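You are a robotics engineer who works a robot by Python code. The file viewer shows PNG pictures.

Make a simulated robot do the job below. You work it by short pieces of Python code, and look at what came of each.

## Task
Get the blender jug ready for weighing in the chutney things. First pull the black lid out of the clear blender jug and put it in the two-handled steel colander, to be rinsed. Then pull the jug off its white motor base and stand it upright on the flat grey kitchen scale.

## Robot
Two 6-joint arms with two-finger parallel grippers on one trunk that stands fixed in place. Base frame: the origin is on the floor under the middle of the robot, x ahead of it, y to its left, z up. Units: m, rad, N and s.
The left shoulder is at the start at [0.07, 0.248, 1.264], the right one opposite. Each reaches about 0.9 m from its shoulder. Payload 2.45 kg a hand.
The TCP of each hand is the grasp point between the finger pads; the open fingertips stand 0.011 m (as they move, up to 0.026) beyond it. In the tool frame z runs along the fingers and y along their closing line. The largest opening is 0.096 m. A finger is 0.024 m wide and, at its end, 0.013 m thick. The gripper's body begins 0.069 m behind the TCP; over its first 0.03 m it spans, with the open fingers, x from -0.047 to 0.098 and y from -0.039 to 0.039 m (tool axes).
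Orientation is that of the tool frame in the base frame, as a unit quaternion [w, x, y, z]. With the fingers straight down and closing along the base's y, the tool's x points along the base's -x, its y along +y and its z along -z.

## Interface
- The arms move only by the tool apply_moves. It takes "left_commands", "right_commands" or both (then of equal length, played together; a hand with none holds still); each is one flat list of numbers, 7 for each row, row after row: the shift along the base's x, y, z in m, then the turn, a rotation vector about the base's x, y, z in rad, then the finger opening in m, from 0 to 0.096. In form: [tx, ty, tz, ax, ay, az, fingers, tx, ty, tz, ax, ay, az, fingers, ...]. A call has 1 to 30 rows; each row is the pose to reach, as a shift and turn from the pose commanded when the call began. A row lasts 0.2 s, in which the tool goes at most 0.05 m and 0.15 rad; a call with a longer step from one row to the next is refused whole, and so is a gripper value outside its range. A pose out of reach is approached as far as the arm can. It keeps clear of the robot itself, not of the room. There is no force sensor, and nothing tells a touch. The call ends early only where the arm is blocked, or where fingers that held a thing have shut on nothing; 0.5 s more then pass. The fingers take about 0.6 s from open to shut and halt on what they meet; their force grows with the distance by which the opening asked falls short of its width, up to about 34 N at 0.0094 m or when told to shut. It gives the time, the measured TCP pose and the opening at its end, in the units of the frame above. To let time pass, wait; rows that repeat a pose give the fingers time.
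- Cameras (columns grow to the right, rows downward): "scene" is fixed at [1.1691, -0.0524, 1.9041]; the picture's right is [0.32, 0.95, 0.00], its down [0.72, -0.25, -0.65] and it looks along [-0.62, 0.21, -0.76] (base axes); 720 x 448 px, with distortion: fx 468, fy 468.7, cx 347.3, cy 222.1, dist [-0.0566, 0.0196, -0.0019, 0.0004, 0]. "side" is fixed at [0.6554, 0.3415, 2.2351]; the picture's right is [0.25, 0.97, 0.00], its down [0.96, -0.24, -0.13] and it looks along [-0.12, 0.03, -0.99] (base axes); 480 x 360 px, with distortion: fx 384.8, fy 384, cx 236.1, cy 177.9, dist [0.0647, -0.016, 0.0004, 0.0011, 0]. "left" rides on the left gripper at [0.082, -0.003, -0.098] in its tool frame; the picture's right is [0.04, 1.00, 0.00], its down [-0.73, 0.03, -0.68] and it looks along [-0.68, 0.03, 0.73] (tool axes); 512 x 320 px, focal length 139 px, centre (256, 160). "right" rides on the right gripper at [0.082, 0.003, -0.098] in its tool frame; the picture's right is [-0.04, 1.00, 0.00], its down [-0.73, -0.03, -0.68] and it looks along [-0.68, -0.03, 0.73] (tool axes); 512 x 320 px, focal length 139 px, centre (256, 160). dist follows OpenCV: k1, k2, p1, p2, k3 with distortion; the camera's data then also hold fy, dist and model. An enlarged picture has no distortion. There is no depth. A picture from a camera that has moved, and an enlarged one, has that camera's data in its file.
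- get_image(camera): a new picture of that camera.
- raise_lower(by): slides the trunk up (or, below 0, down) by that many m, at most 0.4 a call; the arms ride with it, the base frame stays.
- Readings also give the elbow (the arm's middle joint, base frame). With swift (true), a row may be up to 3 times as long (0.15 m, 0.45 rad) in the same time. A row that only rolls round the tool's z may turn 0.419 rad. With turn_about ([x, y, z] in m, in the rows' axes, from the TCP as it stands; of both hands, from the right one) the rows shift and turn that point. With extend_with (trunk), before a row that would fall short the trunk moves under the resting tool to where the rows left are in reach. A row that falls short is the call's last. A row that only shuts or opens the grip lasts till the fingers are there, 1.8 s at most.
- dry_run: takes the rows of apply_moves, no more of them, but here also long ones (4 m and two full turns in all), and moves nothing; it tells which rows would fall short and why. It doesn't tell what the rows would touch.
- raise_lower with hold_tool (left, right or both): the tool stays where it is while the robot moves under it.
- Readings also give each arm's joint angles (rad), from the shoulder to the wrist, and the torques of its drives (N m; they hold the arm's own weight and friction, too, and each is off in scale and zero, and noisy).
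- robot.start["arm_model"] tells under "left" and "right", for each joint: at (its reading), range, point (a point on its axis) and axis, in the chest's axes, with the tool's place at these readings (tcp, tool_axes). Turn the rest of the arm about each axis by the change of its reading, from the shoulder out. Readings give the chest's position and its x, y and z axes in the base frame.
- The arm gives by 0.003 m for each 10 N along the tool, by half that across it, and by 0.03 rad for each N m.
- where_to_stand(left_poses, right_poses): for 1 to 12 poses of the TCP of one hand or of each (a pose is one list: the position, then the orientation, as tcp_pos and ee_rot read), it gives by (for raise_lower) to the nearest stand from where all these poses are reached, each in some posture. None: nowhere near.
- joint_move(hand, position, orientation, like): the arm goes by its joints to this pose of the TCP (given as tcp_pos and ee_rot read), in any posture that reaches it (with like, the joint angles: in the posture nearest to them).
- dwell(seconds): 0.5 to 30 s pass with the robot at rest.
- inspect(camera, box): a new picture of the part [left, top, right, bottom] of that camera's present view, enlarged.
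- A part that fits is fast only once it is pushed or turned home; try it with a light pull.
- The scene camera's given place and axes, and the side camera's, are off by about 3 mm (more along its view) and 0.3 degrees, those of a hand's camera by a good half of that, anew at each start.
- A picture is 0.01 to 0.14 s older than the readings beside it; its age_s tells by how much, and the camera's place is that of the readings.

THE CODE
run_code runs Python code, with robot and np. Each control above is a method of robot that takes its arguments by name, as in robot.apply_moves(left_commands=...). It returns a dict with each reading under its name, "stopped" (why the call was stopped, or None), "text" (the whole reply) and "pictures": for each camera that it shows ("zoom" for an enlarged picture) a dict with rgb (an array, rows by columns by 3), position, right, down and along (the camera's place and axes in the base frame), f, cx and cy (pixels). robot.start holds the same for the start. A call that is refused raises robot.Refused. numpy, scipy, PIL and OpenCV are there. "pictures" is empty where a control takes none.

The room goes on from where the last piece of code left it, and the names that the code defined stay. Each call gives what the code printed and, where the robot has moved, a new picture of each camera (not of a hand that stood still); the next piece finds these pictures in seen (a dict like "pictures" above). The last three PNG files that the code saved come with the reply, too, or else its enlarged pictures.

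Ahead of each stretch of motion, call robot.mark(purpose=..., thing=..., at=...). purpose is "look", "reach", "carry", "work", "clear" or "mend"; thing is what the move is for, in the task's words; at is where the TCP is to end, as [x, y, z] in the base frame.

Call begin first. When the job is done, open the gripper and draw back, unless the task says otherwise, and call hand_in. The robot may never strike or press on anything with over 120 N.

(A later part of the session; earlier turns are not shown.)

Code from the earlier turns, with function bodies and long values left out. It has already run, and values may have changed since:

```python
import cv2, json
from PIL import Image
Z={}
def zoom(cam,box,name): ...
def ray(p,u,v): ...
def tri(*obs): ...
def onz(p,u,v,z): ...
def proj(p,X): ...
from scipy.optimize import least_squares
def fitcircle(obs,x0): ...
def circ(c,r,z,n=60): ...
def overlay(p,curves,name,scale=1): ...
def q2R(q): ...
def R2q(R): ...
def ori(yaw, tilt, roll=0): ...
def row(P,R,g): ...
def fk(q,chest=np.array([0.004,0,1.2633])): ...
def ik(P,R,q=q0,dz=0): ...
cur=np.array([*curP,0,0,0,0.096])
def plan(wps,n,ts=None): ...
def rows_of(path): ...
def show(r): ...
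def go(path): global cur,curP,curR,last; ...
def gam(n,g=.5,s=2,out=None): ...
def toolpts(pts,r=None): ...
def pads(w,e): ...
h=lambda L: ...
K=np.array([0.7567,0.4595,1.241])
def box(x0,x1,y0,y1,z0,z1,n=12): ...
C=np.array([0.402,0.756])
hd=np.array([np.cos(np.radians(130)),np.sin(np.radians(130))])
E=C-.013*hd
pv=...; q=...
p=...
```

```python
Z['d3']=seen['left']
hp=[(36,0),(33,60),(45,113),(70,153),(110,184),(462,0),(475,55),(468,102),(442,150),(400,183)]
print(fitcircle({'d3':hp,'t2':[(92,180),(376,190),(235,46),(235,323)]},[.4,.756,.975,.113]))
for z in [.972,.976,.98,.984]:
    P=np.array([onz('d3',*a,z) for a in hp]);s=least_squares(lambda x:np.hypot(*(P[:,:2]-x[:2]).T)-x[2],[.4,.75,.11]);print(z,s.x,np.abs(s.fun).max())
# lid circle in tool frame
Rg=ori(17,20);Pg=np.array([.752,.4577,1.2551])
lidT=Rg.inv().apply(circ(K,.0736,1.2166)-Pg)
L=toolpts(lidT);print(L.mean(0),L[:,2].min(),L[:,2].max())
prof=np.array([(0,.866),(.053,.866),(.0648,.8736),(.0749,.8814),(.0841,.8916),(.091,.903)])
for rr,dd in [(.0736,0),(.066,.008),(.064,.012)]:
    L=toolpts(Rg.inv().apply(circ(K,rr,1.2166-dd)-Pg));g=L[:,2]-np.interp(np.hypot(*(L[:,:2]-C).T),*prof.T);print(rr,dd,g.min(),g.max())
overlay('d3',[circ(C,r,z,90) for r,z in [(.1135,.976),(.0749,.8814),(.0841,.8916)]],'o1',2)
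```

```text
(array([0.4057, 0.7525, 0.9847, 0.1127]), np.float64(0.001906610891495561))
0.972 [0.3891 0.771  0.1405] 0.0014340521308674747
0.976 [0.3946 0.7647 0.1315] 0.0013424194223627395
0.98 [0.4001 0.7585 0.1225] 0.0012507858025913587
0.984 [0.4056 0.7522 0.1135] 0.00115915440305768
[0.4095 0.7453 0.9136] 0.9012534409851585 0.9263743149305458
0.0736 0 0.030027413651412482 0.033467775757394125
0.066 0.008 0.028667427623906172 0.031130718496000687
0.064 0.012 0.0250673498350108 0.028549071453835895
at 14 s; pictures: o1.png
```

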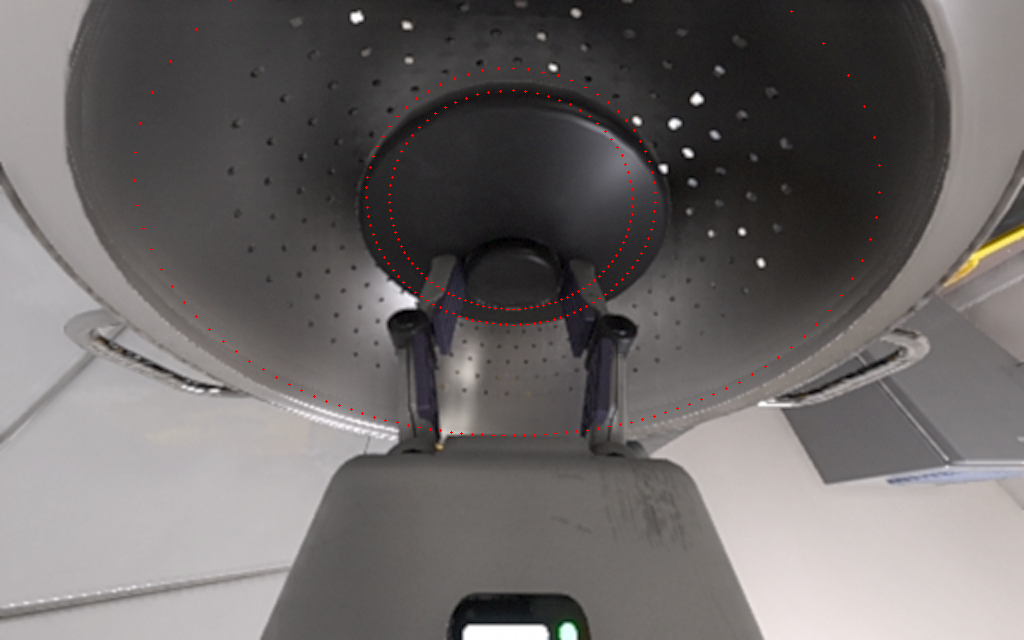

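```python
robot.mark(purpose='carry',thing='black lid',at=[.414,.7425,.931])
go(plan([[.414,.7425,.931,130,10,0,0]],5))
zoom('scene',[465,110,595,215],'d4');zoom('left',[126,0,386,200],'d5');
a=np.hstack([Z['d2']['rgb'],Z['d5']['rgb']]);Image.fromarray(cv2.resize((255*(a/255.)**.5).astype(np.uint8),None,fx=1.5,fy=1.5)).save('cmp.png')
```

```text
stopped None t 15.7
tcp [0.4103, 0.7442, 0.9431] grip 0.0518 q [2.194, 1.117, 0.0, 1.194, -0.998, -0.906, 1.955] tau [7.21, -8.52, 0.23, 1.56, 1.93, 0.92, 0.01] chest [0.0007, 0.0002, 1.2651]
err [-0.0037  0.0017  0.0121] [ 0.0036  0.0073 -0.0022]
d4 (450, 720, 3) {'position': array([ 1.1691, -0.0524,  1.9041]), 'right': array([0.3232, 0.9463, 0.    ]), 'down': array([ 0.7189, -0.2455, -0.6502]), 'along': array([-0.6154,  0.2102, -0.7597]), 'f': 1977.5, 'cx': -421.3, 'cy': 479.4, 'age_s': 0.107}
d5 (320, 512, 3) {'position': array([0.4778, 0.6702, 1.0245]), 'right': array([-0.7394, -0.6733, -0.0046]), 'down': array([-0.4064,  0.4409,  0.8002]), 'along': array([-0.5367,  0.5936, -0.5997]), 'f': 221.7, 'cx': 256.0, 'cy': 256.0, 'age_s': 0.043}
at 16 s; pictures: scene, left, side, d4.png, d5.png, cmp.png
```

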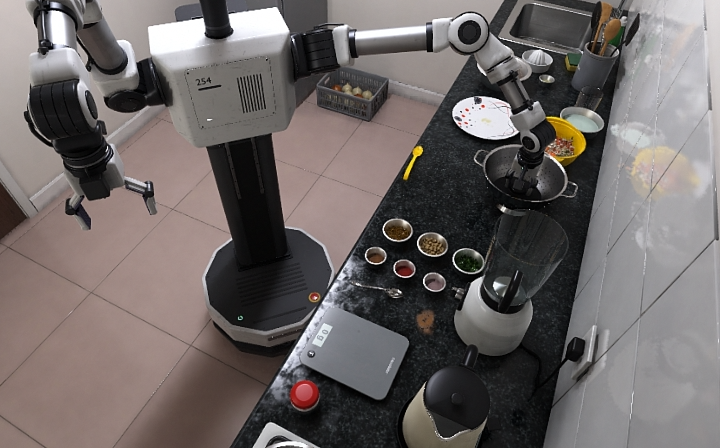

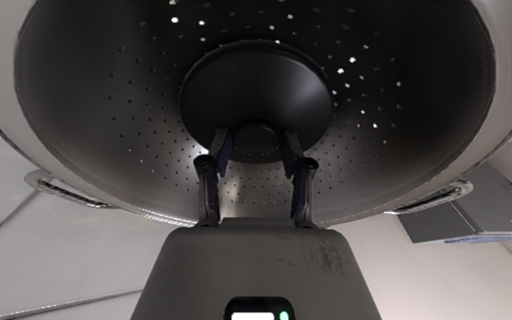

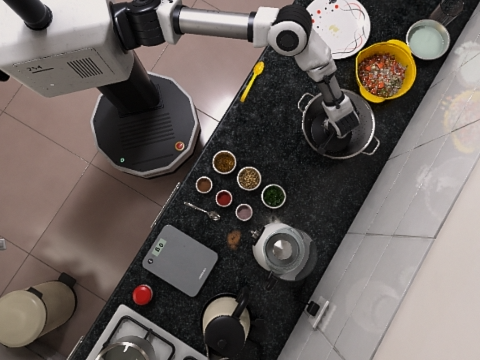

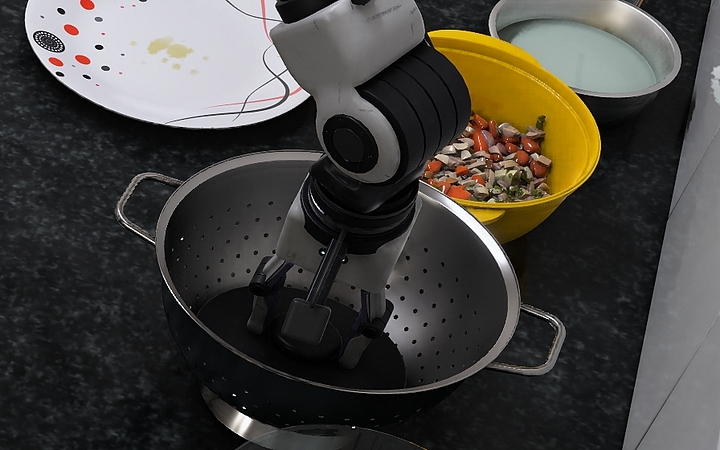

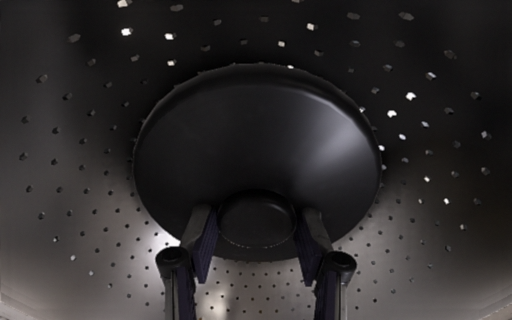

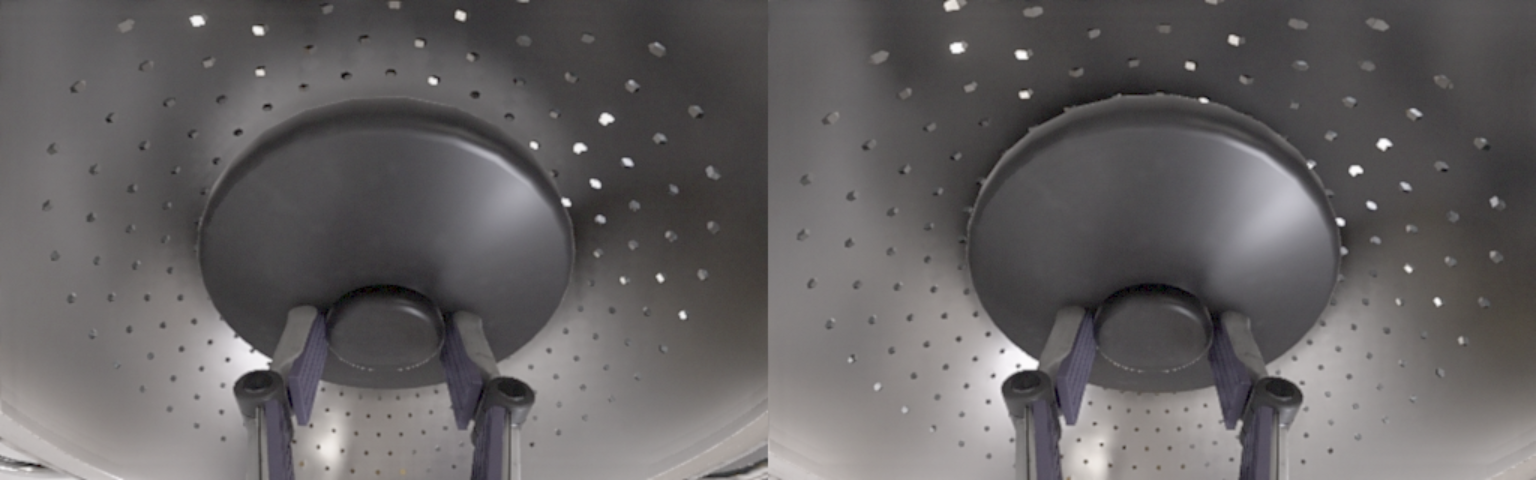

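```python
zoom('side',[235,205,335,305],'j2');zoom('scene',[460,195,600,330],'j1')
J=K[:2].copy()
cs=[circ(J,r,z,70) for r,z in [(.0712,1.2166),(.061,1.05),(.055,1.025),(.055,1.0)]]
overlay('j1',cs,'o1',2);overlay('j2',cs,'o2',2);overlay('r1',cs,'o3',2)
print('kettle knob',tri(('t4',96,310),('r1',181,291),('l1',31,274)))
print('kettle handle',tri(('t4',165,165),('r1',256,226),('l1',97,205),('s1',237,393)))
```

```text
j2 (358, 480, 3) {'position': array([0.6554, 0.3415, 2.2351]), 'right': array([0.2452, 0.9695, 0.    ]), 'down': array([ 0.9615, -0.2432, -0.1277]), 'along': array([-0.1238,  0.0313, -0.9918]), 'f': 1386.6, 'cx': 64.6, 'cy': -97.5, 'age_s': 0.067}
j1 (450, 720, 3) {'position': array([ 1.1691, -0.0524,  1.9041]), 'right': array([0.3232, 0.9463, 0.    ]), 'down': array([ 0.7189, -0.2455, -0.6502]), 'along': array([-0.6154,  0.2102, -0.7597]), 'f': 1534.3, 'cx': -247.3, 'cy': 89.0, 'age_s': 0.107}
kettle knob (array([0.9606, 0.2225, 1.0925]), array([0.0024, 0.0033, 0.0043]))
kettle handle (array([0.8618, 0.3155, 1.0403]), array([0.0073, 0.0044, 0.0037, 0.0024]))
at 16 s; pictures: o1.png, o2.png, o3.png
```

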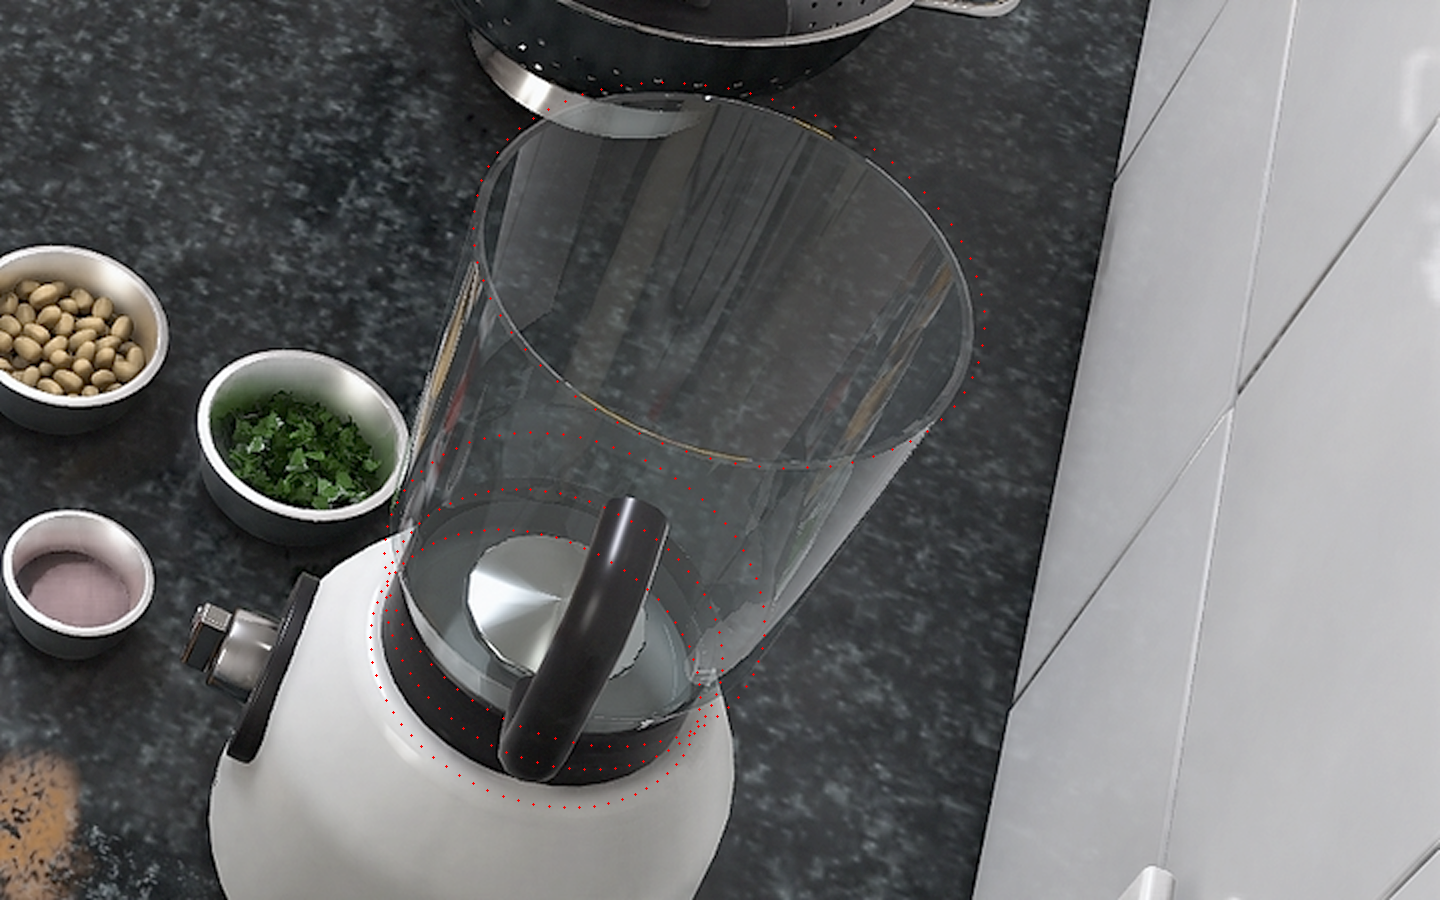

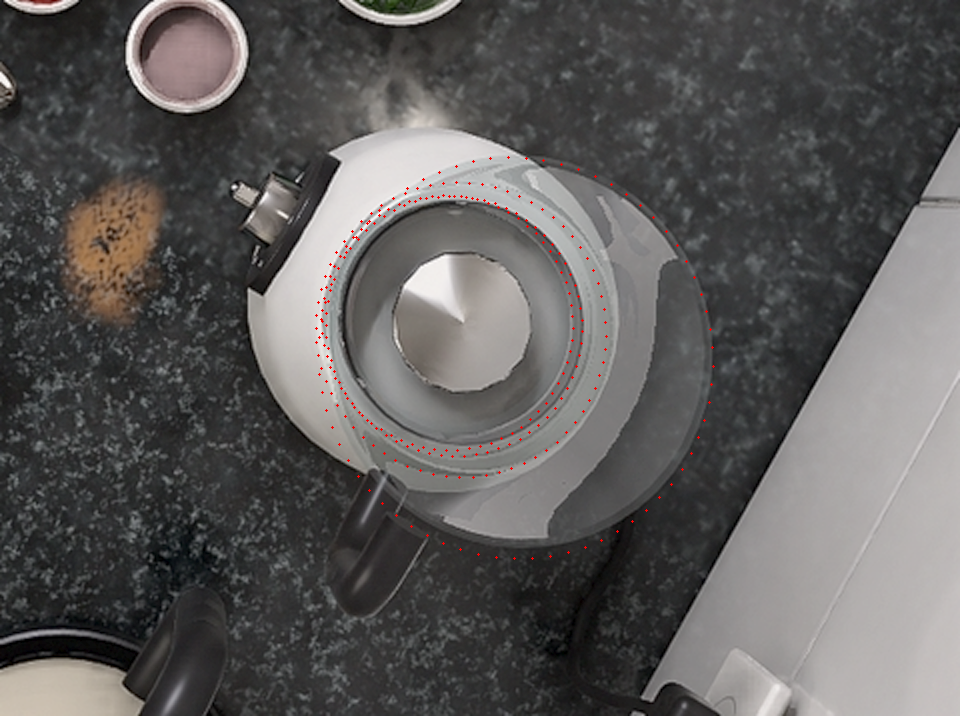

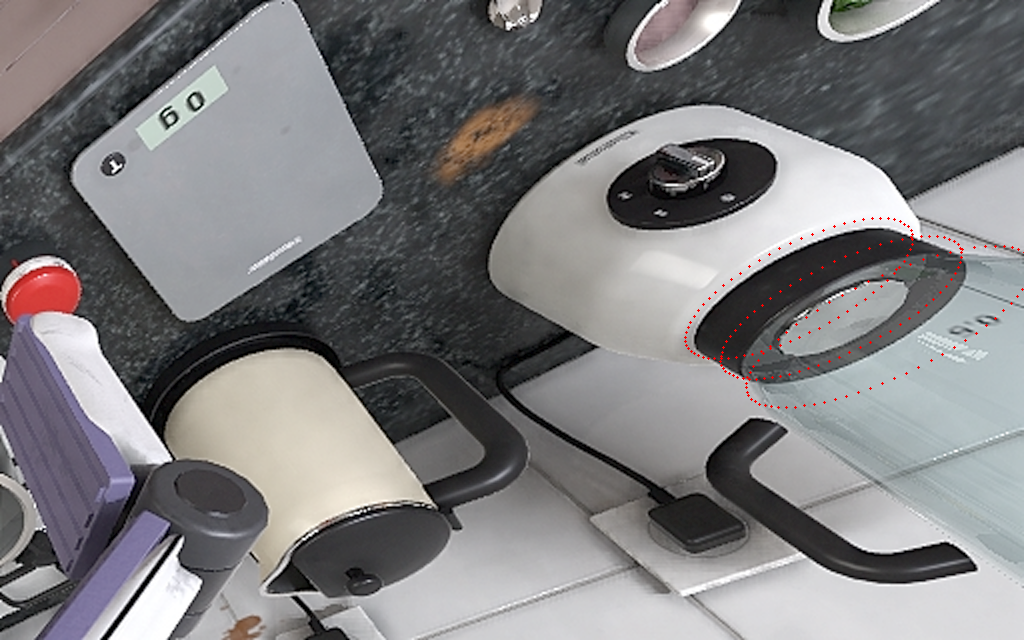

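```python
robot.mark(purpose='clear',thing='black lid',at=[.415,.741,1.06])
sv=cur.copy();a=np.array([.412,.7437,.9395,130,10,0,0]);b=a.copy();b[6]=.07
cur=b;p=plan([[.413,.742,1.0,130,10,0,.07],[.418,.738,1.06,130,10,0,.07]],5);cur=sv
p=np.vstack([a,b,p])
t=robot.dry_run(left_commands=rows_of(p))['text'];print(t)
assert 'every row' in t
go(p)
zoom('scene',[465,110,595,215],'d6');Image.fromarray(robot.get_image(camera='left')['pictures']['left']['rgb']).save('d7.png')
hj=np.array([np.cos(np.radians(17)),np.sin(np.radians(17))]);G=J-.0675*hj;H=G-.003*hj
p=plan([[.50,.665,1.195,105,8,20,.06],[.63,.51,1.275,45,5,67,.048],[*H,1.26,17,3,90,.045]],15)
t=robot.dry_run(left_commands=rows_of(p))['text'];print(t,np.linalg.norm(np.diff(p[:,:3],axis=0),axis=1).max())
assert 'every row' in t and not last['stopped']
robot.mark(purpose='reach',thing='clear blender jug',at=[float(G[0]),float(G[1]),1.203])
go(p)
zoom('left',[136,0,376,200],'j3')
```

```text
every row is in reach
stopped None t 17.7
tcp [0.4176, 0.7368, 1.0639] grip 0.0699 q [2.655, 1.204, 0.0, 1.29, -1.255, -1.274, 2.042] tau [12.39, -19.14, 0.19, -4.43, -0.18, -0.11, -0.05] chest [0.0036, 0.0019, 1.2633]
err [-0.0004 -0.0012  0.0039] [-0.0007  0.0027 -0.0023]
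d6 (450, 720, 3) {'position': array([ 1.1691, -0.0524,  1.9041]), 'right': array([0.3232, 0.9463, 0.    ]), 'down': array([ 0.7189, -0.2455, -0.6502]), 'along': array([-0.6154,  0.2102, -0.7597]), 'f': 1977.5, 'cx': -421.3, 'cy': 479.4, 'age_s': 0.087}
every row is in reach 0.04138111334676242
stopped None t 21.3
tcp [0.6869, 0.4377, 1.2621] grip 0.0467 q [2.253, 0.302, 0.0, 0.74, -0.195, -1.438, 1.649] tau [24.8, -4.62, 0.19, -7.69, 0.01, 0.19, -0.02] chest [0.0055, 0.0011, 1.2621]
err [-0.0024 -0.0012  0.0021] [0.0018 0.0026 0.0016]
j3 (320, 512, 3) {'position': array([0.7116, 0.3596, 1.3605]), 'right': array([-0.9421, -0.3315, -0.0498]), 'down': array([-0.2757,  0.6816,  0.6779]), 'along': array([-0.1907,  0.6525, -0.7335]), 'f': 221.7, 'cx': 256.0, 'cy': 256.0, 'age_s': 0.053}
at 21 s; pictures: scene, left, side, d6.png, d7.png, j3.png
```

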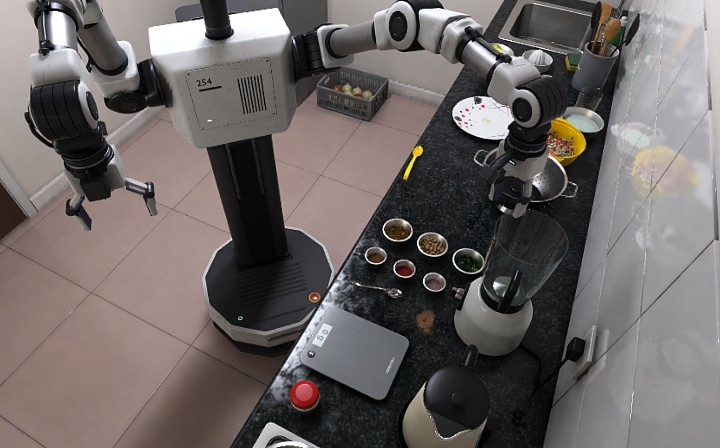

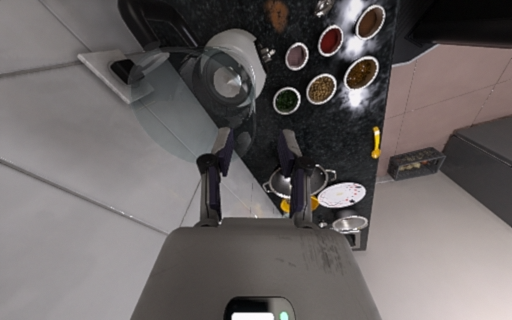

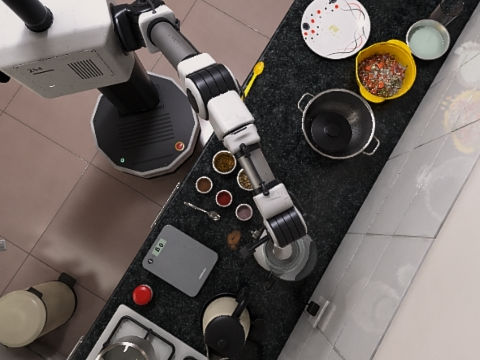

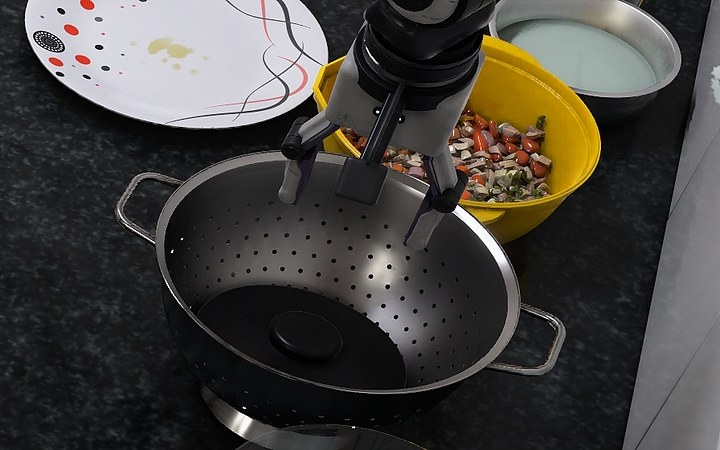

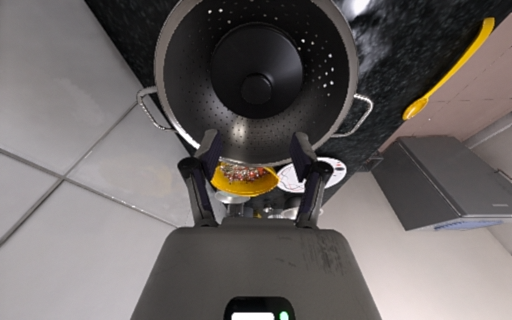

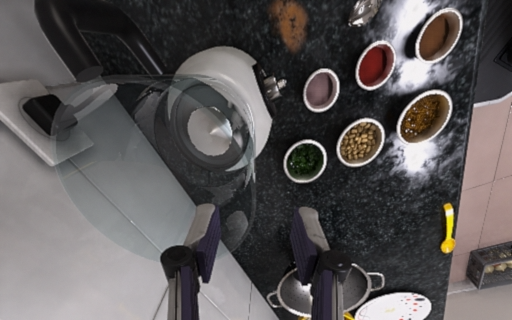

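```python
zoom('left',[110,30,290,170],'j4')
overlay('j4',[circ(J,.0695,1.2166,70),circ(J,.053,1.035,50)],'o1',3)
```

```text
j4 (320, 512, 3) {'position': array([0.7116, 0.3596, 1.3605]), 'right': array([-0.9421, -0.3315, -0.0498]), 'down': array([-0.2757,  0.6816,  0.6779]), 'along': array([-0.1907,  0.6525, -0.7335]), 'f': 316.7, 'cx': 384.0, 'cy': 297.1, 'age_s': 0.053}
at 21 s; pictures: j4.png, o1.png
```

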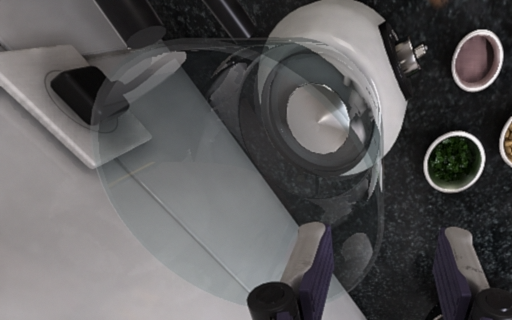

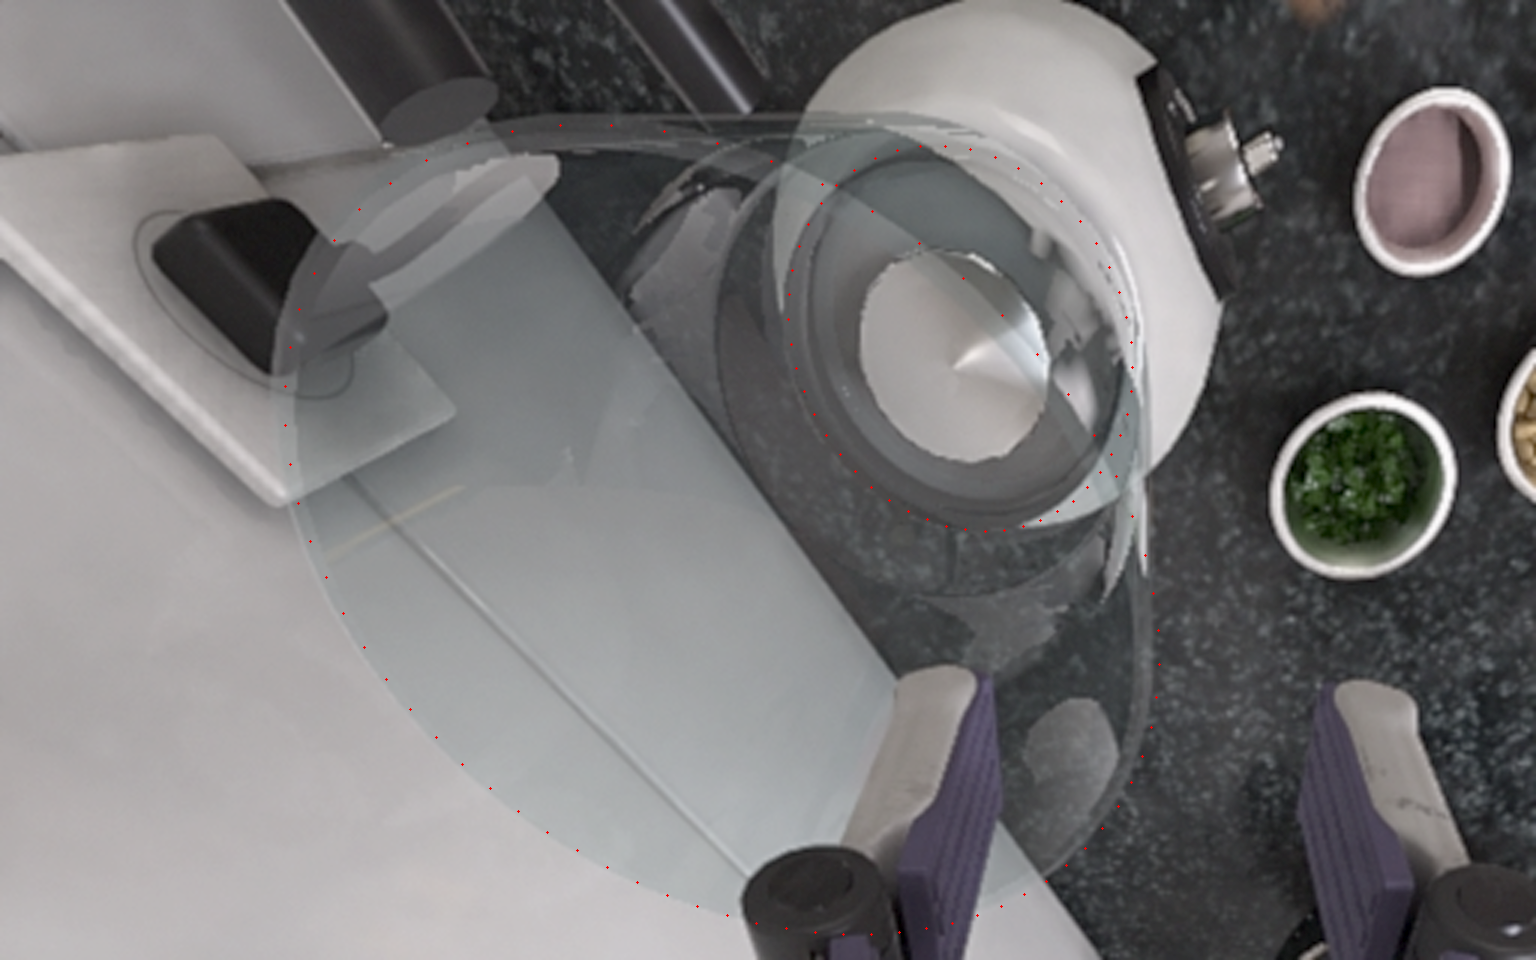

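```python
G=J-.0638*hj+.001*np.array([hj[1],-hj[0]])
robot.mark(purpose='reach',thing='clear blender jug',at=[float(G[0]),float(G[1]),1.202])
p=plan([[*(G-.002*hj),1.238,17,3,90,.036],[*G,1.202,17,2.8,90,.022]],6)
c=p[-1].copy();c[6]=0
go(np.vstack([p,c]));gr=last
zoom('left',[136,0,376,200],'j5');zoom('scene',[430,190,610,370],'j6');zoom('right',[432,80,512,170],'r3');
```

```text
stopped None t 24.3
tcp [0.6933, 0.44, 1.2047] grip 0.0028 q [2.201, 0.312, 0.0, 0.82, -0.188, -1.312, 1.655] tau [23.27, -5.76, 0.28, -7.02, 0.15, 0.41, -0.01] chest [0.0053, 0.0012, 1.2622]
err [-0.0027  0.0001  0.0027] [-0.0037  0.004   0.0042]
j5 (320, 512, 3) {'position': array([0.7175, 0.3619, 1.3031]), 'right': array([-0.9421, -0.3321, -0.0461]), 'down': array([-0.2745,  0.6849,  0.675 ]), 'along': array([-0.1925,  0.6485, -0.7365]), 'f': 221.7, 'cx': 256.0, 'cy': 256.0, 'age_s': 0.049}
j6 (450, 720, 3) {'position': array([ 1.1691, -0.0524,  1.9041]), 'right': array([0.3232, 0.9463, 0.    ]), 'down': array([ 0.7189, -0.2455, -0.6502]), 'along': array([-0.6154,  0.2102, -0.7597]), 'f': 1147.4, 'cx': -70.7, 'cy': 79.0, 'age_s': 0.079}
r3 (320, 512, 3) {'position': array([ 0.4816, -0.2448,  1.4217]), 'right': array([ 0.0398,  0.9992, -0.0018]), 'down': array([ 0.736 , -0.028 ,  0.6765]), 'along': array([ 0.6759, -0.0282, -0.7364]), 'f': 492.7, 'cx': -398.2, 'cy': 284.4, 'age_s': 0.027}
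at 24 s; pictures: scene, left, side, j5.png, j6.png, r3.png
```

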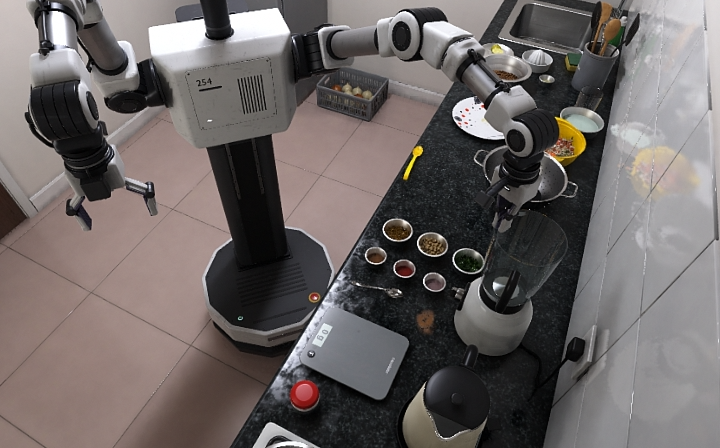

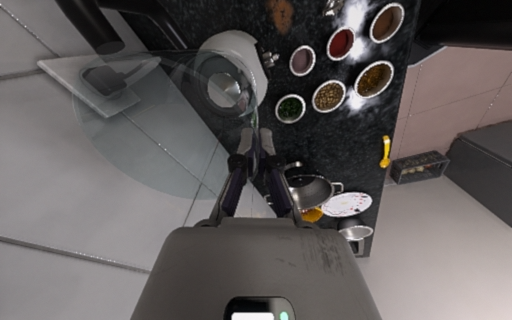

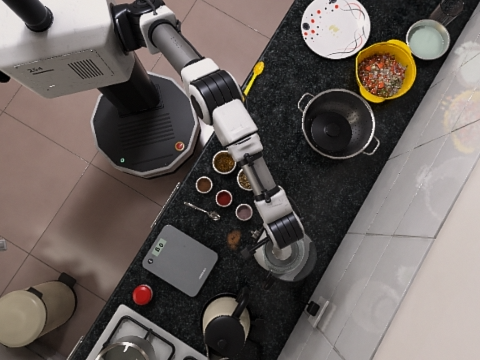

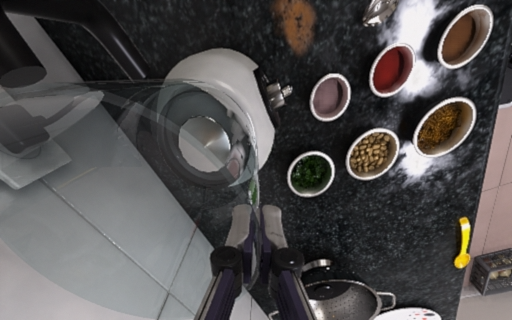

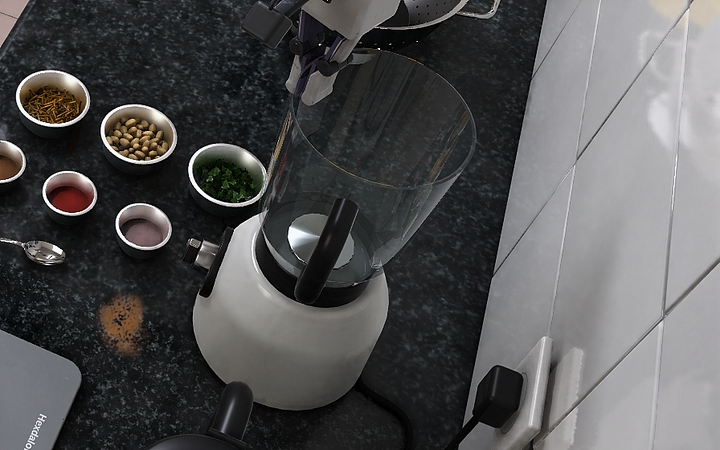

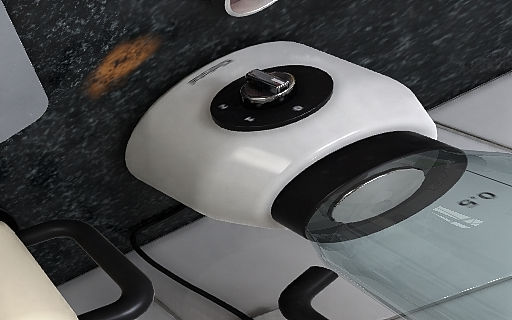

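```python
robot.mark(purpose='work',thing='clear blender jug',at=[float(G[0]),float(G[1]),1.226])
go(plan([[*G,1.226,17,2.8,90,0]],8))
zoom('left',[136,0,376,200],'j7');zoom('scene',[430,190,610,370],'j8');zoom('right',[432,80,512,170],'r4');
```

```text
stopped None t 26.4
tcp [0.6954, 0.4381, 1.2267] grip 0.0094 q [2.211, 0.305, 0.0, 0.77, -0.188, -1.37, 1.649] tau [25.17, -5.23, 0.38, -8.2, 0.0, 0.23, -0.03] chest [0.0057, 0.0011, 1.2621]
err [-0.0006 -0.0018  0.0007] [0.0012 0.0004 0.0031]
j7 (320, 512, 3) {'position': array([0.7173, 0.3588, 1.3255]), 'right': array([-0.9421, -0.3322, -0.0461]), 'down': array([-0.2732,  0.6807,  0.6796]), 'along': array([-0.1944,  0.6529, -0.7321]), 'f': 221.7, 'cx': 256.0, 'cy': 256.0, 'age_s': 0.046}
j8 (450, 720, 3) {'position': array([ 1.1691, -0.0524,  1.9041]), 'right': array([0.3232, 0.9463, 0.    ]), 'down': array([ 0.7189, -0.2455, -0.6502]), 'along': array([-0.6154,  0.2102, -0.7597]), 'f': 1147.4, 'cx': -70.7, 'cy': 79.0, 'age_s': 0.11}
r4 (320, 512, 3) {'position': array([ 0.4816, -0.2451,  1.4216]), 'right': array([ 0.0399,  0.9992, -0.0016]), 'down': array([ 0.7359, -0.0282,  0.6765]), 'along': array([ 0.676 , -0.0281, -0.7364]), 'f': 492.7, 'cx': -398.2, 'cy': 284.4, 'age_s': 0.024}
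at 27 s; pictures: scene, left, side, j7.png, j8.png, r4.png
```

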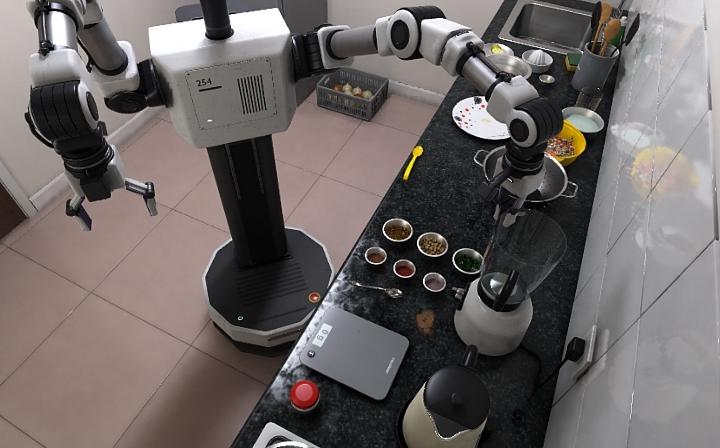

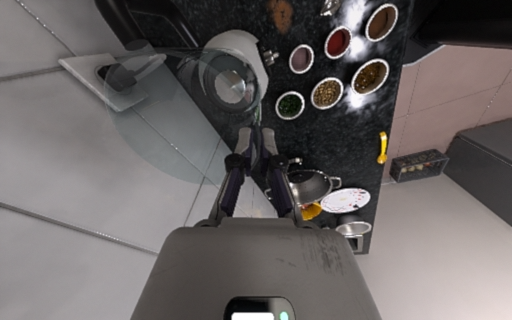

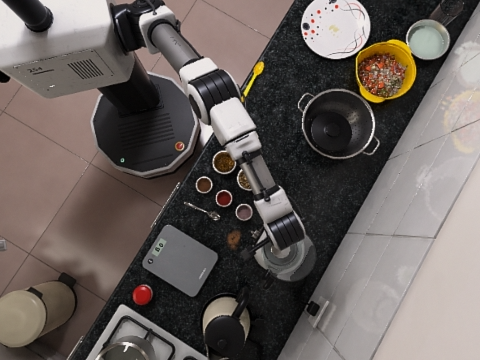

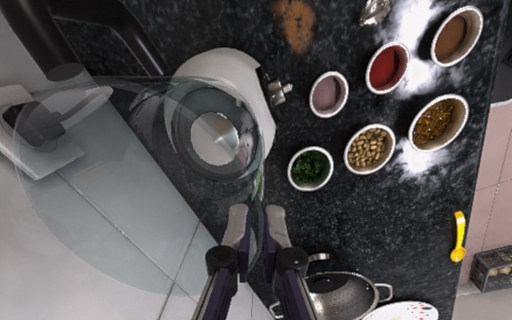

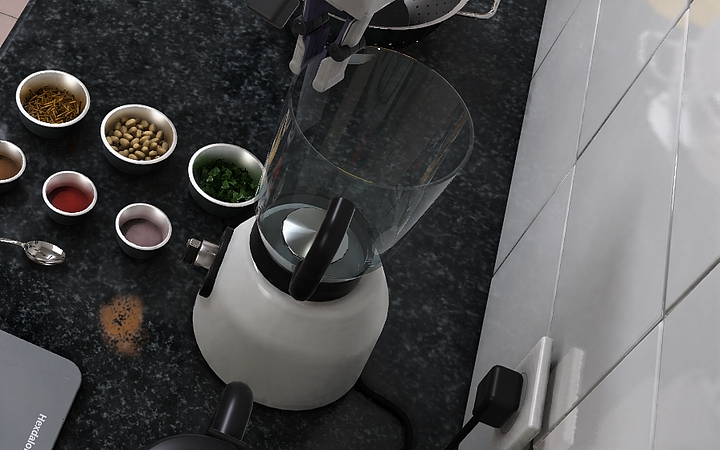

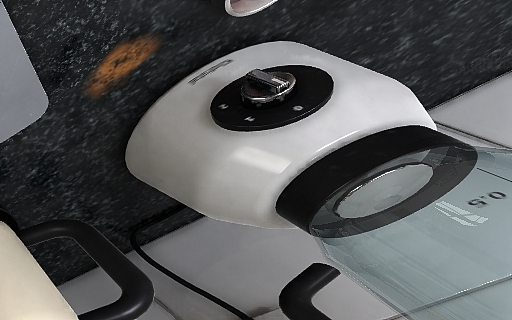

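```python
zoom('left',[90,30,290,200],'m1');gam('m1',.7,3)
zoom('scene',[478,190,548,245],'m2');gam('m2',.55)
zoom('scene',[460,195,600,330],'m3');overlay('m3',[circ(J,r,z,70) for r,z in [(.0712,1.2166),(.055,1.0)]],'o1',2)
```

```text
m1 (320, 512, 3) {'position': array([0.7173, 0.3588, 1.3255]), 'right': array([-0.9421, -0.3322, -0.0461]), 'down': array([-0.2732,  0.6807,  0.6796]), 'along': array([-0.1944,  0.6529, -0.7321]), 'f': 260.8, 'cx': 380.2, 'cy': 244.7, 'age_s': 0.046}
m2 (450, 720, 3) {'position': array([ 1.1691, -0.0524,  1.9041]), 'right': array([0.3232, 0.9463, 0.    ]), 'down': array([ 0.7189, -0.2455, -0.6502]), 'along': array([-0.6154,  0.2102, -0.7597]), 'f': 3799.5, 'cx': -995.4, 'cy': 261.0, 'age_s': 0.11}
m3 (450, 720, 3) {'position': array([ 1.1691, -0.0524,  1.9041]), 'right': array([0.3232, 0.9463, 0.    ]), 'down': array([ 0.7189, -0.2455, -0.6502]), 'along': array([-0.6154,  0.2102, -0.7597]), 'f': 1534.3, 'cx': -247.3, 'cy': 89.0, 'age_s': 0.11}
at 27 s; pictures: m2g.png, m3.png, o1.png
```

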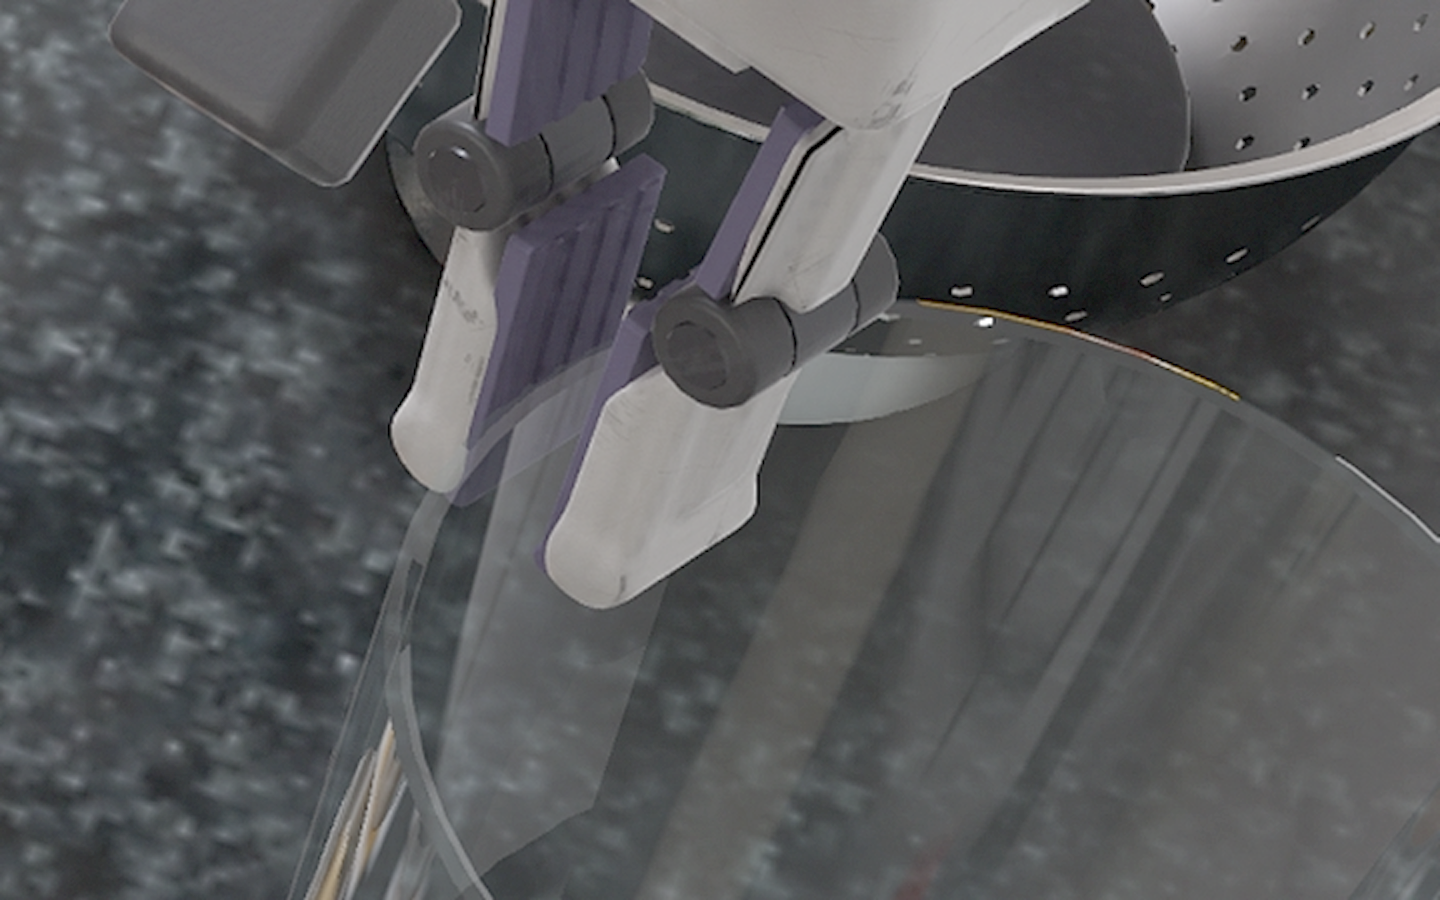

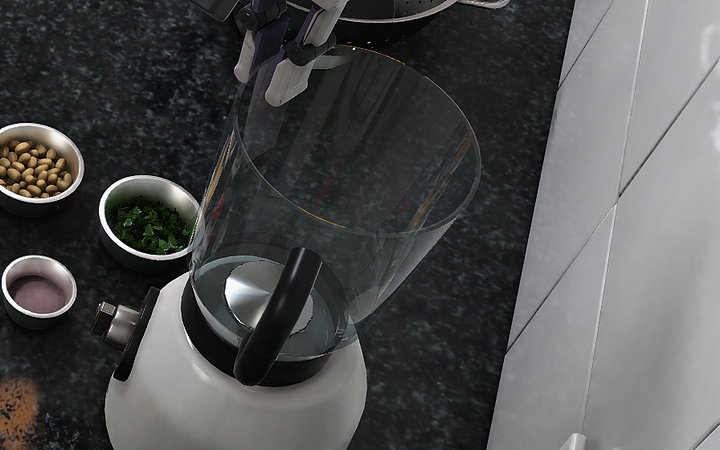

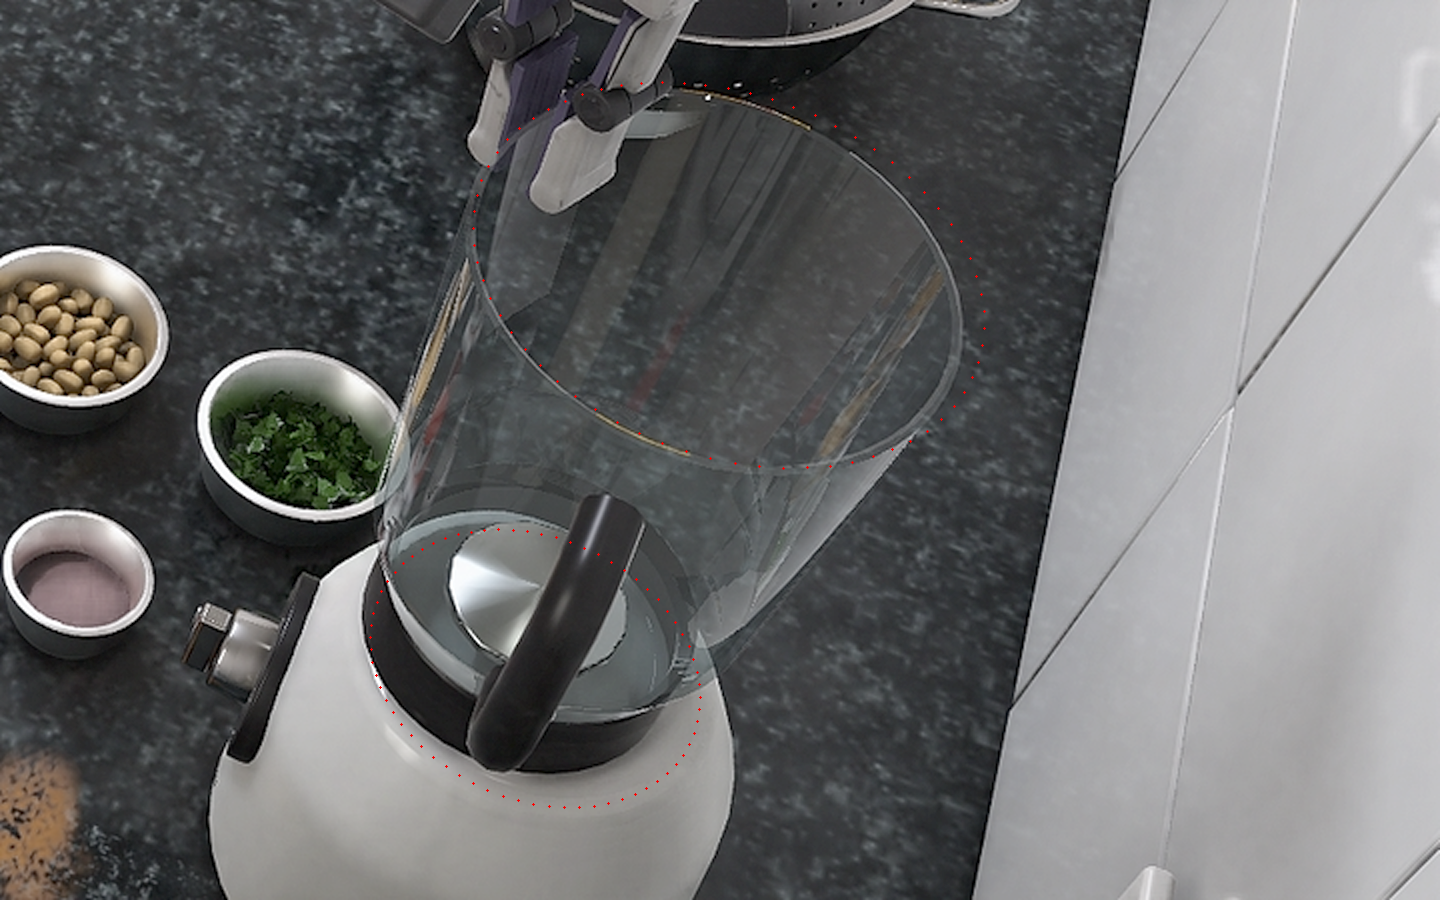

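View /workdir/runs/start0/m1g.png

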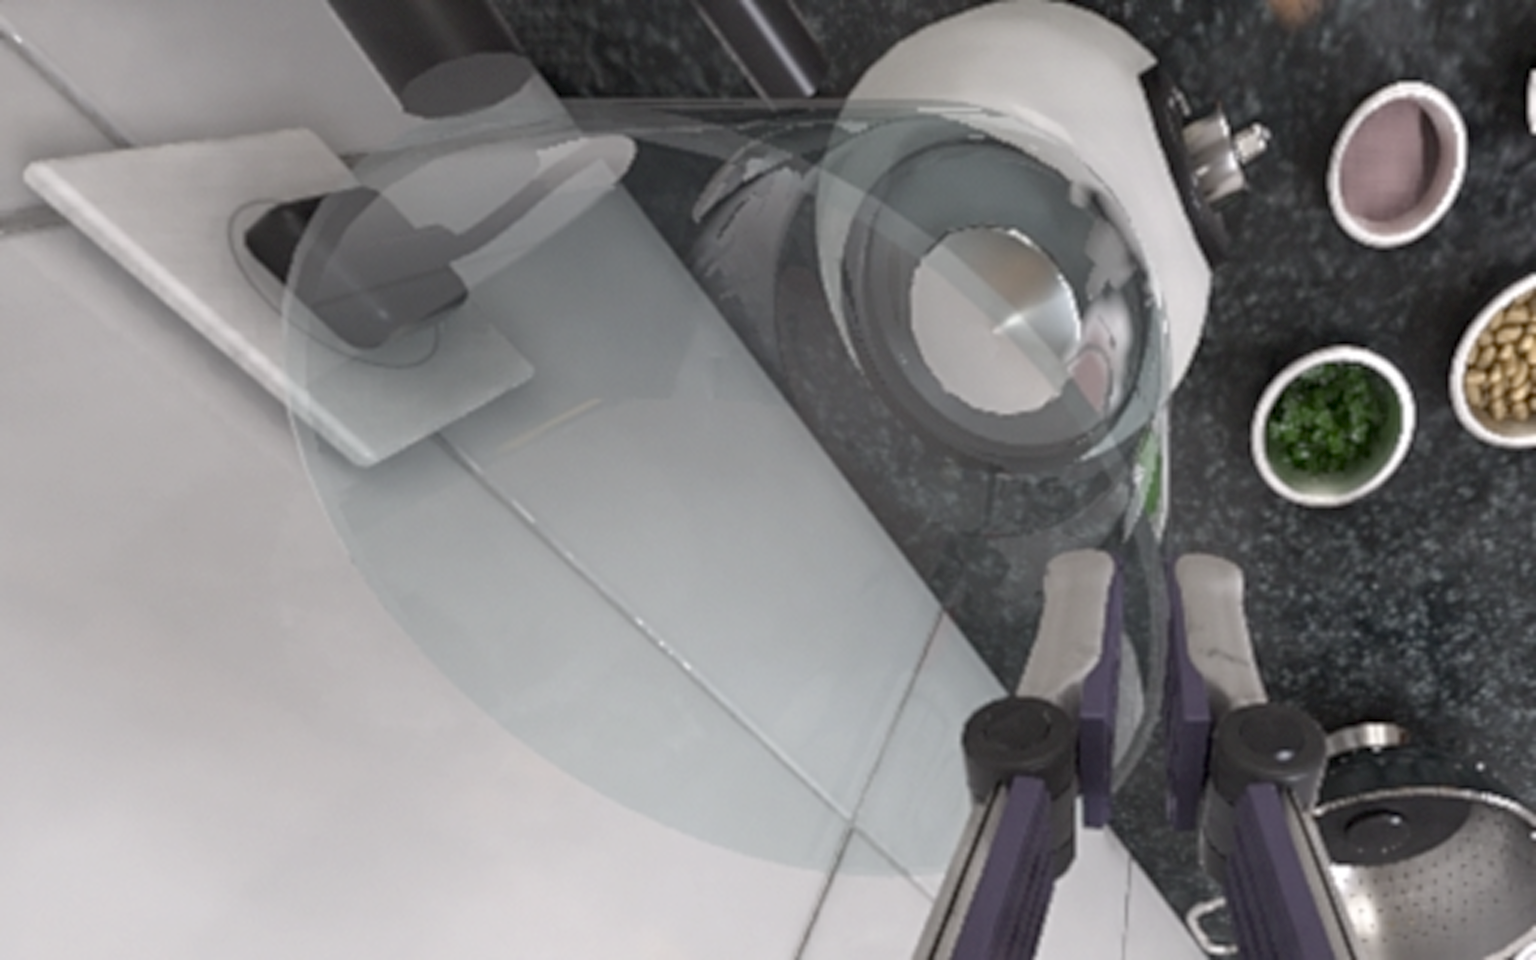

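```python
r=robot.get_image(camera='left');print(r['text'])
zoom('side',[235,205,335,305],'m4')
zoom('right',[442,95,512,165],'m5');gam('m5',.6,3)
zoom('left',[226,110,286,190],'m6');gam('m6',.5,3)
a=np.hstack([Z['j2']['rgb'],Z['m4']['rgb']]);Image.fromarray(cv2.resize((255*(a/255.)**.7).astype(np.uint8),None,fx=1.7,fy=1.7,interpolation=cv2.INTER_CUBIC)).save('cmp.png')
gam('m5',.6,3);gam('m6',.5,3)
```

```text
taken
m4 (358, 480, 3) {'position': array([0.6554, 0.3415, 2.2351]), 'right': array([0.2452, 0.9695, 0.    ]), 'down': array([ 0.9615, -0.2432, -0.1277]), 'along': array([-0.1238,  0.0313, -0.9918]), 'f': 1386.6, 'cx': 64.6, 'cy': -97.5, 'age_s': 0.07}
m5 (320, 512, 3) {'position': array([ 0.4816, -0.2451,  1.4216]), 'right': array([ 0.0399,  0.9992, -0.0016]), 'down': array([ 0.7359, -0.0282,  0.6765]), 'along': array([ 0.676 , -0.0281, -0.7364]), 'f': 633.5, 'cx': -658.3, 'cy': 297.1, 'age_s': 0.024}
m6 (320, 512, 3) {'position': array([0.7173, 0.3588, 1.3255]), 'right': array([-0.9421, -0.3322, -0.0461]), 'down': array([-0.2732,  0.6807,  0.6796]), 'along': array([-0.1944,  0.6529, -0.7321]), 'f': 554.3, 'cx': 256.0, 'cy': 200.0, 'age_s': 0.046}
at 27 s; pictures: cmp.png, m5g.png, m6g.png
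```

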